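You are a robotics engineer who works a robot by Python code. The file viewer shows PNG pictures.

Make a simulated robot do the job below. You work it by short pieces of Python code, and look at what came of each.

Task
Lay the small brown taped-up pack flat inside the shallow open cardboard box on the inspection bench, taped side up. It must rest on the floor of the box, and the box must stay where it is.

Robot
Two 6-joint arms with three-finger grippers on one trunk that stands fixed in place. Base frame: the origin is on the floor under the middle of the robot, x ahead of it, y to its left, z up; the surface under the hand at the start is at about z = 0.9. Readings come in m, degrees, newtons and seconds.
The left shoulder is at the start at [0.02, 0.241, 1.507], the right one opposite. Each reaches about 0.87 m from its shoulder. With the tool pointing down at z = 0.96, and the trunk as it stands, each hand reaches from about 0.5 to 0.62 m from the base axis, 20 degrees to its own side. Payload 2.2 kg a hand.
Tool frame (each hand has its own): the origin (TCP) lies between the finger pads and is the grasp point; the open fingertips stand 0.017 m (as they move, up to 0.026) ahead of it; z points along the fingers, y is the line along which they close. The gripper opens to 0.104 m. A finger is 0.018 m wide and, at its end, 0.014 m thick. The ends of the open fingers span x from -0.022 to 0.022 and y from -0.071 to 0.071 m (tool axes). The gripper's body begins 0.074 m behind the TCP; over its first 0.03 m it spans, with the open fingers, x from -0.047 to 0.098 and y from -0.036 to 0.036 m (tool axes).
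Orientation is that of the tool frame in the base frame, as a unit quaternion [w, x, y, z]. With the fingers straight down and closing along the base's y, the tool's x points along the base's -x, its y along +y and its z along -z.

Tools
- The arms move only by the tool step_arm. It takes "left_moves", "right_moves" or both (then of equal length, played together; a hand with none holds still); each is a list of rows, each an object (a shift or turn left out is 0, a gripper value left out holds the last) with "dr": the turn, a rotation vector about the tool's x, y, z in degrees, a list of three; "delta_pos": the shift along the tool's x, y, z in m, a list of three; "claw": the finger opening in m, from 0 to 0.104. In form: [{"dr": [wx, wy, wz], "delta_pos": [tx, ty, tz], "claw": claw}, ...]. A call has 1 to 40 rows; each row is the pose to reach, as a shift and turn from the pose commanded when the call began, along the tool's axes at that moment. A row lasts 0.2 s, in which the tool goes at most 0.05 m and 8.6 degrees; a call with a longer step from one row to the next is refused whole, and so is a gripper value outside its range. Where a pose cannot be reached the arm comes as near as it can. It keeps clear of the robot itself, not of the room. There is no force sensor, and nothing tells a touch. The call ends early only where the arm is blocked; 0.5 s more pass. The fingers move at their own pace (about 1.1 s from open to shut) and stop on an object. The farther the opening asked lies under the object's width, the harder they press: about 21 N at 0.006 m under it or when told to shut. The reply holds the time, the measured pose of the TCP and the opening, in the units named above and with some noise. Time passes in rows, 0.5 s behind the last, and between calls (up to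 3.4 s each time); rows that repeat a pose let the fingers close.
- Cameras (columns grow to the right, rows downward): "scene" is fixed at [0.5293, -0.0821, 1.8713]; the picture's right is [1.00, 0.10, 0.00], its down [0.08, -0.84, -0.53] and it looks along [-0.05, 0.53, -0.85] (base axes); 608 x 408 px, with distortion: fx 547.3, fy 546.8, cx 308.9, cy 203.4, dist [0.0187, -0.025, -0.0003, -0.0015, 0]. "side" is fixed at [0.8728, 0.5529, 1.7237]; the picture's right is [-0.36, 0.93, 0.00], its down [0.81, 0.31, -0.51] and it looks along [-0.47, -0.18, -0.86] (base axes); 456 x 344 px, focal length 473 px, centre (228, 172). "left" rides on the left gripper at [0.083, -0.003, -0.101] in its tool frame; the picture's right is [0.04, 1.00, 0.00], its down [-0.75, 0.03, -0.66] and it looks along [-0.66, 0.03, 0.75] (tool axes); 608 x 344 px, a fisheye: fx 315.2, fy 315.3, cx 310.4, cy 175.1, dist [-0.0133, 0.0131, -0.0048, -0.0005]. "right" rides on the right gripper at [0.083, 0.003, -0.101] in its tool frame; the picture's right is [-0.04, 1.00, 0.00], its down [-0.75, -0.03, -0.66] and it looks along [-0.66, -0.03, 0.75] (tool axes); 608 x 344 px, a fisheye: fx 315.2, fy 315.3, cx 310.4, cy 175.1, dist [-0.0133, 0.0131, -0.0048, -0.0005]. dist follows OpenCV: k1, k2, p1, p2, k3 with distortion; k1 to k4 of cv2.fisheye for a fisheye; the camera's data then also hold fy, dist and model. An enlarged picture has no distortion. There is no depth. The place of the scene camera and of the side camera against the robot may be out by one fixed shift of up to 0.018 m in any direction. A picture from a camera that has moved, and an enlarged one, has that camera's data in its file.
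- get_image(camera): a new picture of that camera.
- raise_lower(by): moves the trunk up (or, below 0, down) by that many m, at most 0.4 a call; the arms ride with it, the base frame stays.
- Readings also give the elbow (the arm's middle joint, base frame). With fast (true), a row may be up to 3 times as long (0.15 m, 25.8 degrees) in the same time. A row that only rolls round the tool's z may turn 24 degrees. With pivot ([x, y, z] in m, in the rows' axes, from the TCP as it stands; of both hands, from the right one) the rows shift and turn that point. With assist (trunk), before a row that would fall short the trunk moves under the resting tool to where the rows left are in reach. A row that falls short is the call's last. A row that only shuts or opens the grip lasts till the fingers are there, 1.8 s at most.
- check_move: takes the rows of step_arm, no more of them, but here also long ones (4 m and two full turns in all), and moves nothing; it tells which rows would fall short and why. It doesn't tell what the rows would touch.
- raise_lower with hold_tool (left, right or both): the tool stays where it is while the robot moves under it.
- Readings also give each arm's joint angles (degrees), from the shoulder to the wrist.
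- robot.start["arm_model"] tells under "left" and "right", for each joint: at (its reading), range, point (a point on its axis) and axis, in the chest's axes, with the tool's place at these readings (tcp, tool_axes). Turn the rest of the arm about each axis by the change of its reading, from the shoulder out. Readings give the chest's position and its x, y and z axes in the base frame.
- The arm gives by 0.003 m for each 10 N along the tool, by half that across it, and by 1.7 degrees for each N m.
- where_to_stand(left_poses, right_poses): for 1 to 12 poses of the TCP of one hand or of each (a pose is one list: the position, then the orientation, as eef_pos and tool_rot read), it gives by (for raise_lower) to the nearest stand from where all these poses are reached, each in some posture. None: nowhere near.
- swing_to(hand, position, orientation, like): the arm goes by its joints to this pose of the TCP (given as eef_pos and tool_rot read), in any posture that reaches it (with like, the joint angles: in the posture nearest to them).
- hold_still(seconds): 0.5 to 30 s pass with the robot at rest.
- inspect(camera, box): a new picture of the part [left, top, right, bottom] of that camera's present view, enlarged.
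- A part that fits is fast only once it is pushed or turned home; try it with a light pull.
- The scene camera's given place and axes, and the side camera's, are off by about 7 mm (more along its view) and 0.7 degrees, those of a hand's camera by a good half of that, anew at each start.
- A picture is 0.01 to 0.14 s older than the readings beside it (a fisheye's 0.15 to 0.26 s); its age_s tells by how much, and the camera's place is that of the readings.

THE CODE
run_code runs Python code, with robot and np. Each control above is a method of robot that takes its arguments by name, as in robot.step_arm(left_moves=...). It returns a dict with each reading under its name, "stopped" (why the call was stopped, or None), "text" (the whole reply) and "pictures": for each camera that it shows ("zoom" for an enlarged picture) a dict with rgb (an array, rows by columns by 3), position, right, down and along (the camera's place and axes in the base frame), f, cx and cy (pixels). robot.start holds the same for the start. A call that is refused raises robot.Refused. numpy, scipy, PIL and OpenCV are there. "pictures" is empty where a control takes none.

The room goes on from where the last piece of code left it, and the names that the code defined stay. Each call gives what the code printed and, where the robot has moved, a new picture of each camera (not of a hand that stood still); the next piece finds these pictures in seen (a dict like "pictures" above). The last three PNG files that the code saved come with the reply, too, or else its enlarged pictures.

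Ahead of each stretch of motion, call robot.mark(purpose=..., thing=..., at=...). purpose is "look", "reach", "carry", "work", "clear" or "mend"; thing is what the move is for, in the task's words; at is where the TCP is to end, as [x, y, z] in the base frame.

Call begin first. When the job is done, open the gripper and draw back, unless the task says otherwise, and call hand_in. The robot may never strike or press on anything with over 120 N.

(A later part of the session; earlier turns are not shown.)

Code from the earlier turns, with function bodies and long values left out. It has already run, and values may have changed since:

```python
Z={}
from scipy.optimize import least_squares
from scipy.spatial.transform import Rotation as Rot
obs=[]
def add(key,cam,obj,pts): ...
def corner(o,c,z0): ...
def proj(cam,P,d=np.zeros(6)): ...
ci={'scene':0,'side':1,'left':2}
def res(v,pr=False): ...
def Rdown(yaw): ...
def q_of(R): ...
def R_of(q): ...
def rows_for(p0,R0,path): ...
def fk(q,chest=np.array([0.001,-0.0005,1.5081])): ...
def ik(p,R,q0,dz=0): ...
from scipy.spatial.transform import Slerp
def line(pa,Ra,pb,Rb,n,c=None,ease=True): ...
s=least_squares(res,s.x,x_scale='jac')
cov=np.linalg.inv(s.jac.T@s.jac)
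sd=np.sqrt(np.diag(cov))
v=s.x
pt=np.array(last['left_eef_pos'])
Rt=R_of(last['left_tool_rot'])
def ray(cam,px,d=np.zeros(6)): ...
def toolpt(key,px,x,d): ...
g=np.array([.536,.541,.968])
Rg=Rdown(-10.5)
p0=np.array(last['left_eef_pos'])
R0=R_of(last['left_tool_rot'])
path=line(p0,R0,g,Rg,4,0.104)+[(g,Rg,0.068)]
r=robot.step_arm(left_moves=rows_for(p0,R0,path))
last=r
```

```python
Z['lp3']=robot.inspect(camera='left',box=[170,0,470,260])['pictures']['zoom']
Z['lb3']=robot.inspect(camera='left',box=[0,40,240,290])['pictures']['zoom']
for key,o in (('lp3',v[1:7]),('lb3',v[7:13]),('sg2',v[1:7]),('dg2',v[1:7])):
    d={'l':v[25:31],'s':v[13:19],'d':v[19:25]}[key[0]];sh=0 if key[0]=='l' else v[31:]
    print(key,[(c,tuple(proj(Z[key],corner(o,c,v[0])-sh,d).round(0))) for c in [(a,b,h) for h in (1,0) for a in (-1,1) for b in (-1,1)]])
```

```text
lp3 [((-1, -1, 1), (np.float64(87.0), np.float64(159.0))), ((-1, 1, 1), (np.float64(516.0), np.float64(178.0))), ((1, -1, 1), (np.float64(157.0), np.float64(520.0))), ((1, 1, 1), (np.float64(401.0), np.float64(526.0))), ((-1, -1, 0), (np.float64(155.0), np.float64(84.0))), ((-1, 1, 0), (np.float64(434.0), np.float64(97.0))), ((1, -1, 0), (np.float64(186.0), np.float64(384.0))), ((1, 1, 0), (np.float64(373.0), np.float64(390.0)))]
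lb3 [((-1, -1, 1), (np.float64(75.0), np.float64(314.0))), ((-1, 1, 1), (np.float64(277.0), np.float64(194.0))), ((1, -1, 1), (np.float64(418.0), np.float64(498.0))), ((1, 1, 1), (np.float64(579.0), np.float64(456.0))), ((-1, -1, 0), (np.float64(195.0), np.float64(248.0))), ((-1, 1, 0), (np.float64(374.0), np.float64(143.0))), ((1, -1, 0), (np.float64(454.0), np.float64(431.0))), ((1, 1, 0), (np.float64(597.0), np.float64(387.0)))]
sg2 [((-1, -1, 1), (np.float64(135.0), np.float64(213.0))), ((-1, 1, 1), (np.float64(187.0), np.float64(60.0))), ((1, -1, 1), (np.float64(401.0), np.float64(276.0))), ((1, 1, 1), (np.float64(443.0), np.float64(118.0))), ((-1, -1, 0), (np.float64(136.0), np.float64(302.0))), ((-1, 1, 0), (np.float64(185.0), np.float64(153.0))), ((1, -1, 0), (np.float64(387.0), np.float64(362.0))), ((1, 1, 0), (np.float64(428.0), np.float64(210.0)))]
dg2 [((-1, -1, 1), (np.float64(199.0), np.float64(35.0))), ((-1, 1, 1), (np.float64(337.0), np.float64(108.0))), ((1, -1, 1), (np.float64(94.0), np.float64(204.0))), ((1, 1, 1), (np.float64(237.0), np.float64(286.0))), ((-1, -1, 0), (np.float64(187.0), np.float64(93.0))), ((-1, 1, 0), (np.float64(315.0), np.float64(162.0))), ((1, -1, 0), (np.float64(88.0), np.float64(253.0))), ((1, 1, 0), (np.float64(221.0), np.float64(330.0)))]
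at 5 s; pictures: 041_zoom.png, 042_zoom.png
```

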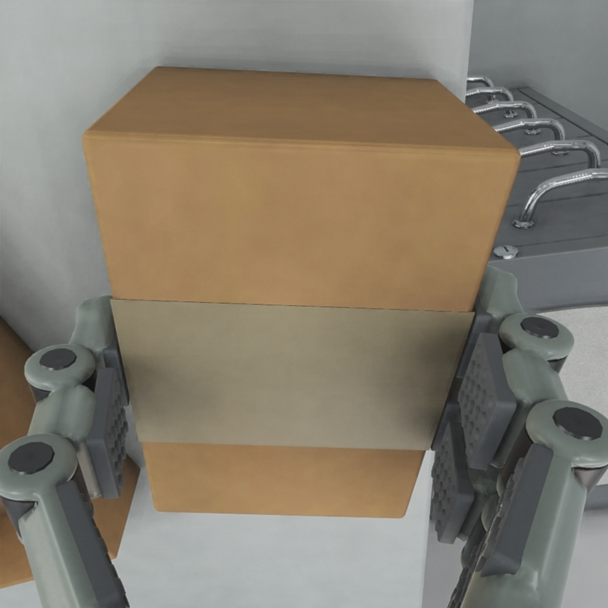

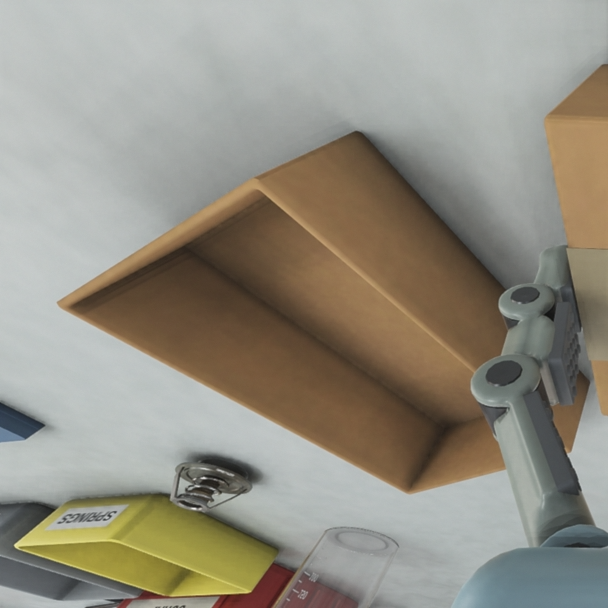

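```python
add('lp3','left','q',{(-1,-1,1):(82,134),(-1,1,1):(521,152),(1,-1,1):(155,511),(1,1,1):(404,518),(-1,-1,0):(157,66),(-1,1,0):(437,79)})
add('lb3','left','b',{(-1,-1,1):(56,304),(-1,1,1):(258,178),(1,-1,1):(409,494),(-1,1,0):(358,130)})
add('sg2','scene','q',{(-1,-1,1):(139,205),(-1,1,1):(190,55),(1,-1,1):(404,268),(1,1,1):(446,112),(-1,-1,0):(139,296),(1,-1,0):(390,356)})
add('dg2','side','q',{(-1,1,1):(342,111),(1,-1,1):(99,208),(1,1,1):(243,290),(1,-1,0):(93,256),(1,1,0):(227,333)})
shot={'lp':0,'lb':0,'lp2':1,'lb2':1,'lp3':2,'lb3':2}
def res2(v,pr=False):
    z0=v[0];O={'p':v[1:7],'b':v[7:13],'q':np.r_[v[34:37],v[4:7]]};D=v[13:31].reshape(3,6);sh=v[31:34];N=v[37:55].reshape(3,6)
    r=[]
    for key,cam,obj,c,p in obs:
        P=corner(O[obj],c,z0);d=D[ci[cam]].copy()
        if cam!='left': P=P-sh
        else: d=d+N[shot[key]]
        e=proj(Z[key],P,d)-p
        if pr and np.abs(e).max()>1.5: print(key,c,e.round(1))
        r+=list(e/1.5)
    for i in range(3):
        s=1 if i<2 else .55
        r+=list(D[i,:3]/(0.005*s))+list(D[i,3:]/np.radians(0.5*s))
        r+=list(N[i,:3]/0.001)+list(N[i,3:]/np.radians(0.15))
    r+=list(sh/0.009)
    # gripped pack is centred on the tool's y
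    pt=np.array(last['left_eef_pos']);Rt=R_of(last['left_tool_rot'])
    r.append(Rt.inv().apply(np.r_[v[34:36],z0+v[6]]-pt)[1]/0.001)
    return np.array(r)
s2=least_squares(res2,np.r_[s.x,s.x[1:4],np.zeros(18)],x_scale='jac');w=s2.x
res2(w,True)
sd=np.sqrt(np.diag(np.linalg.inv(s2.jac.T@s2.jac)))
print(w[:13],sd[:13],w[13:31].reshape(3,6),w[31:34],w[34:37],np.degrees(w[[3,9,36]]),w[37:].reshape(3,6),sep='\n')
pt=np.array(last['left_eef_pos']);Rt=R_of(last['left_tool_rot'])
print('pack top centre in tool',Rt.inv().apply(np.r_[w[34:36],w[0]+w[6]]-pt))
for px,x in [((108,296),.009),((82,303),.009)]: print(toolpt('lp3',px,x,w[25:31]))
for px,x in [((488,265),.022),((516,277),.022)]: print(toolpt('lp3',px,x,w[25:31]))
# fingertip against the pack, in the scene camera
Rq=Rot.from_euler('z',w[36])
for px in [(238,291),(282,300)]:
    o,u=ray(Z['sg2'],px,w[13:19]);o=Rq.inv().apply(o+w[31:34]-np.r_[w[34:36],w[0]]);u=Rq.inv().apply(u)
    print([ (o+u*(y-o[1])/u[1]).round(4) for y in (-.055,-.058)])
```

```text
db (1, 1, 1) [-3.2  0.7]
lp2 (-1, -1, 1) [-0.4 -1.6]
lp2 (1, -1, 1) [1.7 0. ]
lp3 (-1, -1, 0) [-2.5  0.9]
lb3 (-1, 1, 0) [2.3 0. ]
[ 0.897   0.5341  0.5395 -0.181   0.1103  0.0798  0.0697  0.5745  0.3768  0.2675  0.1606  0.1202  0.0494]
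[0.003  0.0026 0.0011 0.0037 0.0005 0.0004 0.0005 0.0026 0.0012 0.0036 0.0007 0.0006 0.0004]
[[-0.0009  0.0021  0.0037 -0.0041  0.0032 -0.0024]
 [ 0.0009  0.0004 -0.0036  0.0003 -0.0059  0.0034]
 [-0.0017 -0.0002 -0.0007  0.0061  0.0058  0.0027]]
[ 0.0025  0.0054 -0.0045]
[ 0.5349  0.5426 -0.1801]
[-10.3733  15.3268 -10.3185]
[[-0.0003  0.     -0.0001  0.0014 -0.0001 -0.0022]
 [-0.0011 -0.0018 -0.0008 -0.0022  0.0024  0.0032]
 [ 0.0012  0.0017  0.0008  0.0025 -0.0006 -0.0002]]
pack top centre in tool [0.0019 0.0002 0.0001]
[ 0.009  -0.053   0.0304]
[ 0.009  -0.0591  0.0261]
[0.022  0.0532 0.0324]
[0.022  0.0588 0.0259]
[array([-0.0087, -0.055 ,  0.0478]), array([-0.0081, -0.058 ,  0.0528])]
[array([ 0.0098, -0.055 ,  0.049 ]), array([ 0.0103, -0.058 ,  0.0539])]
at 5 s; pictures: none, as the robot has not moved
```

```python
# floor thickness from inner corners
Rb=Rot.from_euler('z',w[9])
for key,cam,px,ax in [('lb',2,(270,431),None),('sb',0,(426,89),None),('db',1,(157,63),None),('lb3',2,(447,427),None),('lb3',2,(185,250),None)]:
    d=w[13:31].reshape(3,6)[cam]+(w[37:].reshape(3,6)[shot[key]] if cam==2 else 0)
    o,u=ray(Z[key],px,d)
    if cam<2:o=o+w[31:34]
    o=Rb.inv().apply(o-np.r_[w[7:9],w[0]]);u=Rb.inv().apply(u)
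    print(key,[(o+u*(z-o[2])/u[2]).round(4) for z in (0.002,0.004,0.006)])
zpick=0.9672
Rp=Rdown(15.3)
place=np.r_[w[7:9],zpick+0.003]-Rp.apply([0.0019,0.0002,0])
over=place.copy();over[2]=zpick+0.07
print(place,over)
p0=np.array(last['left_eef_pos']);R0=R_of(last['left_tool_rot'])
sl=Slerp([0,1],Rot.concatenate([R0,Rp]))
prof=[(0,.012),(0,.035),(.015,.06),(.08,.078),(.2,.086),(.36,.088),(.53,.088),(.7,.087),(.85,.083),(.95,.077),(1,.07)]
path=[(np.r_[p0[:2]*(1-t)+over[:2]*t,zpick+h],sl(t),None) for t,h in prof]
rows=rows_for(p0,R0,path)
c=robot.check_move(left_moves=rows);print(c['text'])
if 'every row is in reach' in c['text']:
    robot.mark(purpose='carry',thing='small brown taped-up pack',at=place.tolist())
    r=robot.step_arm(left_moves=rows);print(r['text']);last=r
    Z['lp4']=robot.inspect(camera='left',box=[170,0,470,260])['pictures']['zoom']
    Z['sg4']=robot.inspect(camera='scene',box=[295,200,425,320])['pictures']['zoom']
    Z['dg4']=robot.inspect(camera='side',box=[125,170,255,295])['pictures']['zoom']
```

```text
lb [array([ 0.0797, -0.0585,  0.002 ]), array([ 0.0773, -0.0574,  0.004 ]), array([ 0.075 , -0.0563,  0.006 ])]
sb [array([0.0786, 0.0578, 0.002 ]), array([0.0781, 0.0568, 0.004 ]), array([0.0776, 0.0558, 0.006 ])]
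db [array([-0.0778, -0.0575,  0.002 ]), array([-0.0768, -0.0572,  0.004 ]), array([-0.0758, -0.0568,  0.006 ])]
lb3 [array([ 0.0787, -0.057 ,  0.002 ]), array([ 0.077 , -0.0539,  0.004 ]), array([ 0.0752, -0.0509,  0.006 ])]
lb3 [array([-0.0762, -0.062 ,  0.002 ]), array([-0.0762, -0.0589,  0.004 ]), array([-0.0761, -0.0558,  0.006 ])]
[0.5764 0.3771 0.9702] [0.5764 0.3771 1.0372]
every row is in reach
time: 8.4
left_eef_pos: [0.5739, 0.3764, 1.0393]
left_tool_rot: [-0.001, -0.131, 0.991, 0.0]
left_width: 0.081
left_joint angles: [41.2, 15.1, 0.0, 61.7, 11.7, -103.4, 7.8]
left_elbow: [0.2626, 0.331, 1.2059]
right_eef_pos: [0.516, -0.2413, 1.0469]
right_tool_rot: [0.0, 0.0, 1.0, 0.0]
right_width: 0.1038
right_joint angles: [29.5, 0.0, 0.0, 85.8, 0.0, -115.1, 0.0]
right_elbow: [0.2157, -0.243, 1.1516]
left joints allow a turn about the tool's z of: [180.0, -160.0]
trunk travel left (down, up): [-0.629, 0.113]
chest position: [0.003, 0.0008, 1.4359]
chest axes: [[1.0, 0.0, -0.0037], [0.0, 1.0, -0.0004], [0.0037, 0.0004, 1.0]]
at 8 s; pictures: scene, left, side, 045_zoom.png, 046_zoom.png, 047_zoom.png
```

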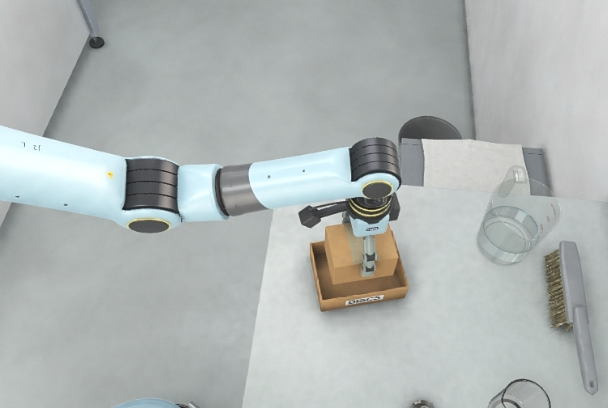

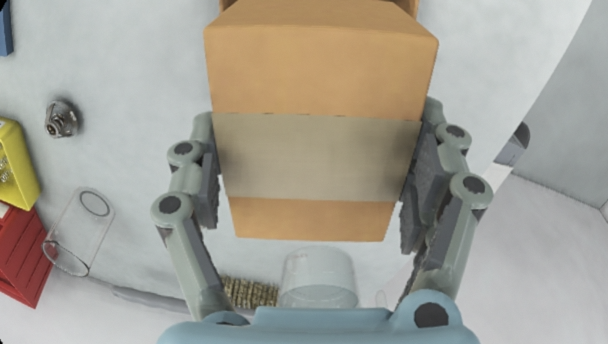

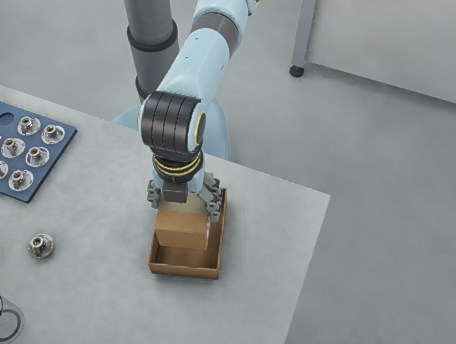

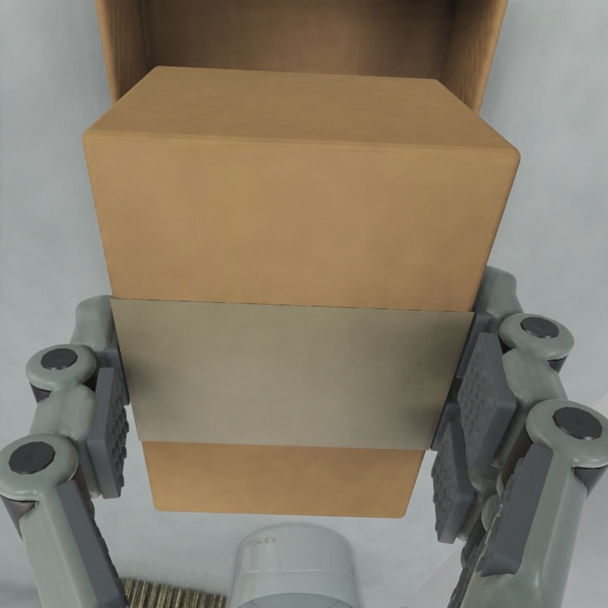

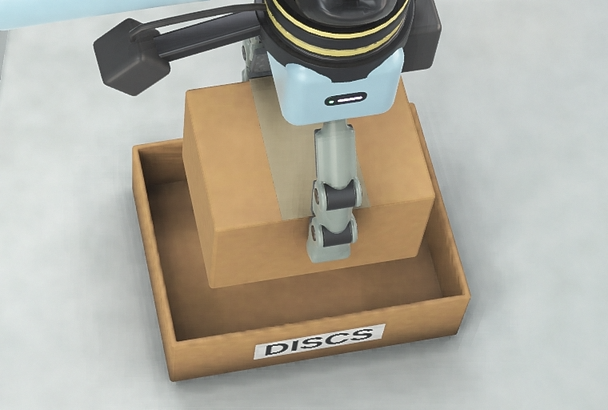

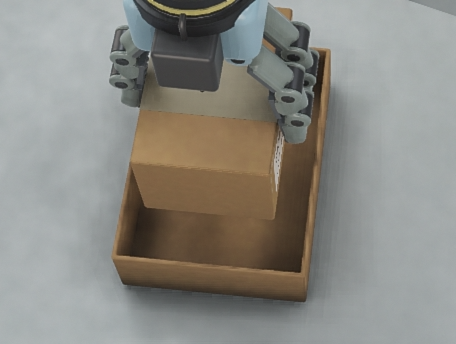

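```python
o2=[('sg4',0,(-1,1,1),(186,90)),('sg4',0,(-1,-1,1),(214,232)),('sg4',0,(1,-1,1),(435,195)),('sg4',0,(-1,-1,0),(210,289)),('sg4',0,(1,-1,0),(417,254)),
('dg4',1,(1,-1,1),(130,162)),('dg4',1,(1,1,1),(272,174)),('dg4',1,(1,-1,0),(145,207)),('dg4',1,(1,1,0),(275,220)),('dg4',1,(-1,1,1),(292,8))]
def fitpack(o2):
    def f(x):
        return np.concatenate([proj(Z[k],corner(np.r_[x[0],x[1],x[3],w[4:7]],c,x[2])-w[31:34],w[13:31].reshape(3,6)[ci_])-np.array(p) for k,ci_,c,p in o2])
    s=least_squares(f,[.575,.377,.96,.26],x_scale='jac')
    print('res',s.fun.round(1));print('pack',s.x[:3],np.degrees(s.x[3]),'in box frame',Rb.inv().apply(s.x[:3]-np.r_[w[7:9],w[0]]))
fitpack(o2)
rr=[robot.get_image(camera='side') for _ in range(1)]
print(rr[0].keys(), rr[0]['text'])
```

```text
res [-1.5  0.3  1.  -1.6  0.3  0.3  0.4  0.1  0.4  1.5  1.5 -0.3 -1.3  0.5  0.8  0.4 -0.4 -0.6  0.2 -0.7]
pack [0.5733 0.375  0.9684] 15.363361436233944 in box frame [-0.0017 -0.0014  0.0714]
dict_keys(['stopped', 'text', 'taken', 'pictures']) taken
at 8 s; pictures: none, as the robot has not moved
```

```python
p0=np.array(last['left_eef_pos']);R0=R_of(last['left_tool_rot'])
tgt=p0+Rb.apply([0.0017,0.001,0])+[0,0,-0.0685]
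robot.mark(purpose='carry',thing='small brown taped-up pack',at=tgt.tolist())
path=[(p0*(1-t)+tgt*t,R0,None) for t in (.14,.38,.62,.8,.92,.975,1)]
r=robot.step_arm(left_moves=rows_for(p0,R0,path));print(r['text']);last=r
Z['lp5']=robot.inspect(camera='left',box=[170,0,470,260])['pictures']['zoom']
Z['sg5']=robot.inspect(camera='scene',box=[295,200,425,320])['pictures']['zoom']
Z['dg5']=robot.inspect(camera='side',box=[125,170,255,295])['pictures']['zoom']
```

```text
time: 10.1
left_eef_pos: [0.576, 0.3774, 0.9714]
left_tool_rot: [0.001, -0.131, 0.991, -0.002]
left_width: 0.081
left_joint angles: [41.0, 13.9, 0.0, 50.0, 10.6, -91.6, 6.2]
left_elbow: [0.261, 0.3243, 1.2059]
right_eef_pos: [0.5158, -0.2414, 1.047]
right_tool_rot: [0.0, 0.0, 1.0, 0.0]
right_width: 0.1038
right_joint angles: [29.5, 0.0, 0.0, 85.7, 0.0, -115.1, 0.0]
right_elbow: [0.2157, -0.243, 1.1516]
left joints allow a turn about the tool's z of: [170.0, -160.0]
trunk travel left (down, up): [-0.629, 0.113]
chest position: [0.0027, 0.0006, 1.436]
chest axes: [[1.0, 0.0, -0.0034], [0.0, 1.0, -0.0002], [0.0034, 0.0002, 1.0]]
at 10 s; pictures: scene, left, side, 051_zoom.png, 052_zoom.png, 053_zoom.png
```

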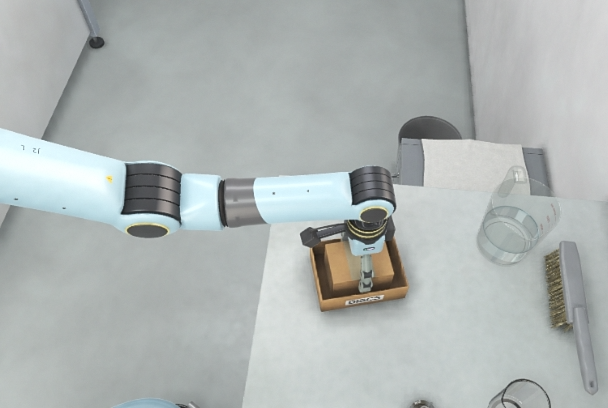

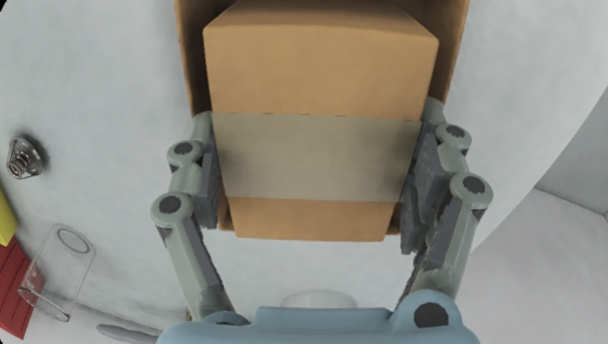

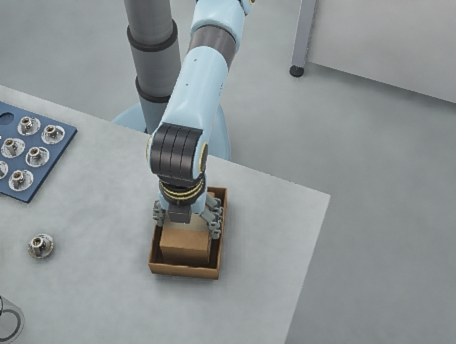

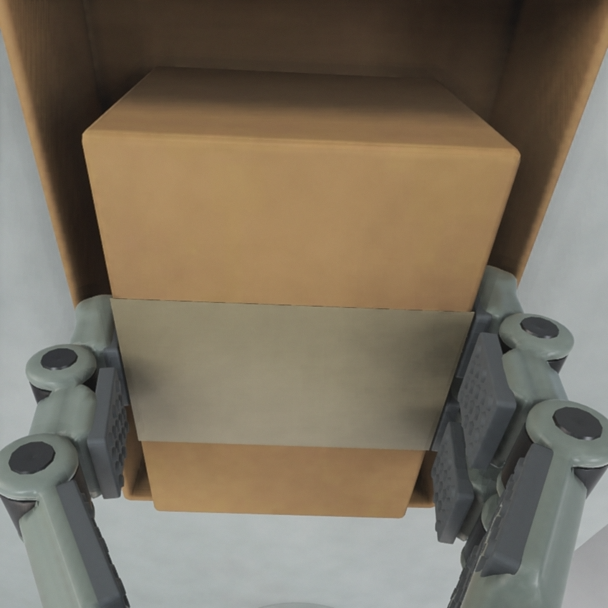

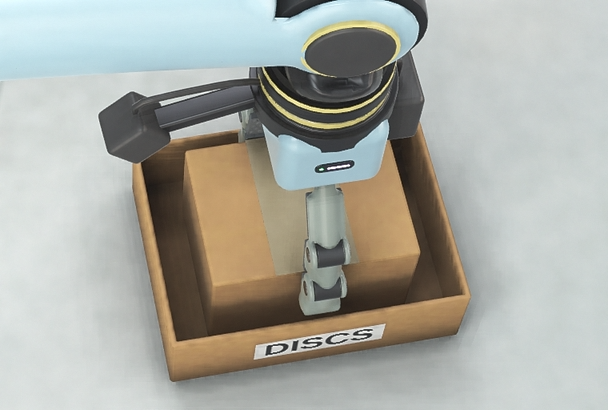

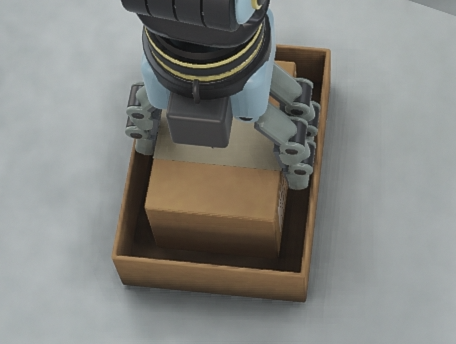

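```python
o3=[('sg5',0,(-1,1,1),(185,150)),('sg5',0,(-1,-1,1),(212,286)),('sg5',0,(1,-1,1),(421,252)),
('dg5',1,(1,-1,1),(145,209)),('dg5',1,(1,1,1),(277,221)),('dg5',1,(-1,1,1),(296,63))]
def fitpack(o2):
    def f(x):
        return np.concatenate([proj(Z[k],corner(np.r_[x[0],x[1],x[3],w[4:7]],c,x[2])-w[31:34],w[13:31].reshape(3,6)[ci_])-np.array(p) for k,ci_,c,p in o2])
    s=least_squares(f,[.575,.377,.9,.26],x_scale='jac')
    b=Rb.inv().apply(s.x[:3]-np.r_[w[7:9],w[0]])
    print('res',s.fun.round(1));print('pack',s.x[:3],np.degrees(s.x[3]),'in box frame',b);return b
b=fitpack(o3)
if b[2]<0.0055:
    p0=np.array(last['left_eef_pos']);R0=R_of(last['left_tool_rot'])
    end=p0+[-0.03,0,0.115]
    robot.mark(purpose='clear',thing='small brown taped-up pack',at=end.tolist())
    path=[(p0,R0,0.09),(p0+[0,0,.008],R0,0.096),(p0+[0,0,.03],R0,0.104),(p0+[-.004,0,.06],R0,0.104),(p0+[-.015,0,.09],R0,0.104),(p0+[-.025,0,.108],R0,0.104),(end,R0,0.104)]
    rows=rows_for(p0,R0,path)
    c=robot.check_move(left_moves=rows);print(c['text'])
    if 'every row is in reach' in c['text']:
        r=robot.step_arm(left_moves=rows);print(r['text']);last=r
        Z['sg6']=robot.inspect(camera='scene',box=[295,222,425,318])['pictures']['zoom']
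        Z['dg6']=robot.inspect(camera='side',box=[130,175,250,285])['pictures']['zoom']
```

```text
res [-0.1  0.7  1.  -1.  -0.7  0.2  1.4 -0.1 -1.5  0.3 -0.1 -0.5]
pack [0.5746 0.3764 0.9004] 15.14500133613598 in box frame [ 0.     -0.0004  0.0034]
every row is in reach
time: 12.3
left_eef_pos: [0.5442, 0.3777, 1.0844]
left_tool_rot: [0.001, -0.131, 0.991, 0.0]
left_width: 0.1041
left_joint angles: [37.6, 17.5, 0.0, 75.9, 15.2, -113.9, 10.5]
left_elbow: [0.2438, 0.3459, 1.1994]
right_eef_pos: [0.5155, -0.2416, 1.0471]
right_tool_rot: [0.001, 0.0, 1.0, 0.0]
right_width: 0.1038
right_joint angles: [29.5, 0.0, 0.0, 85.7, 0.0, -115.1, 0.0]
right_elbow: [0.2157, -0.243, 1.1516]
left joints allow a turn about the tool's z of: [180.0, -160.0]
trunk travel left (down, up): [-0.629, 0.113]
chest position: [0.0023, 0.0004, 1.4359]
chest axes: [[1.0, 0.0, -0.0031], [0.0, 1.0, -0.0001], [0.0031, 0.0001, 1.0]]
at 12 s; pictures: scene, left, side, 057_zoom.png, 058_zoom.png
```

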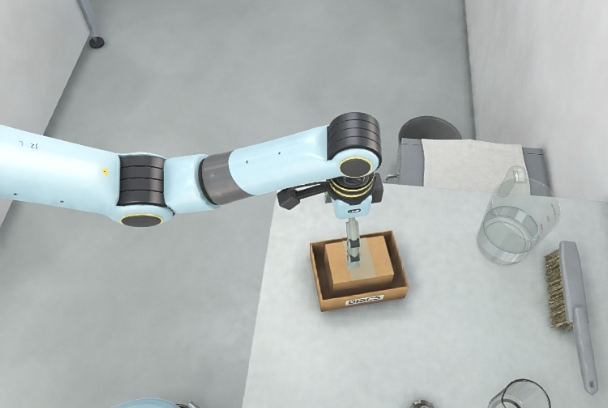

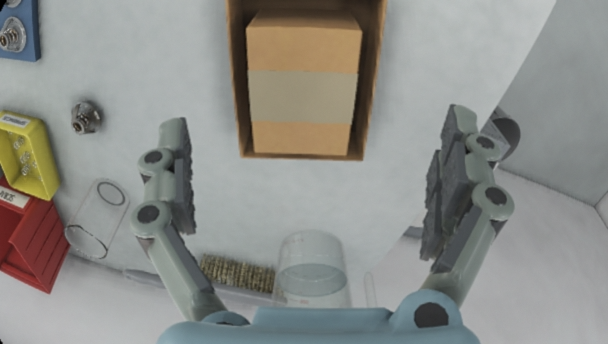

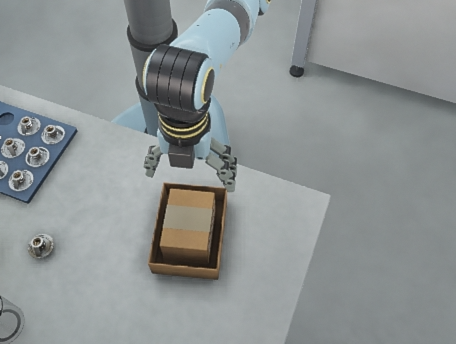

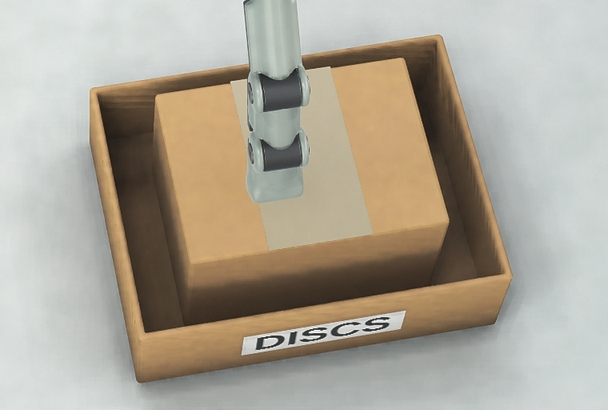

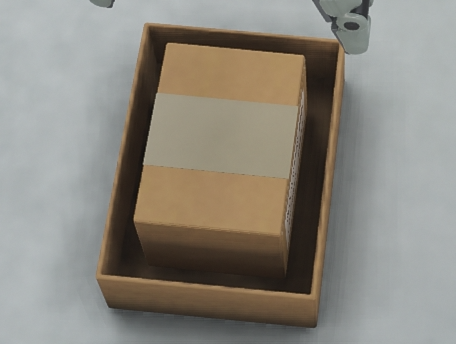

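Request:
hand_in()

```text
Handed in.
```

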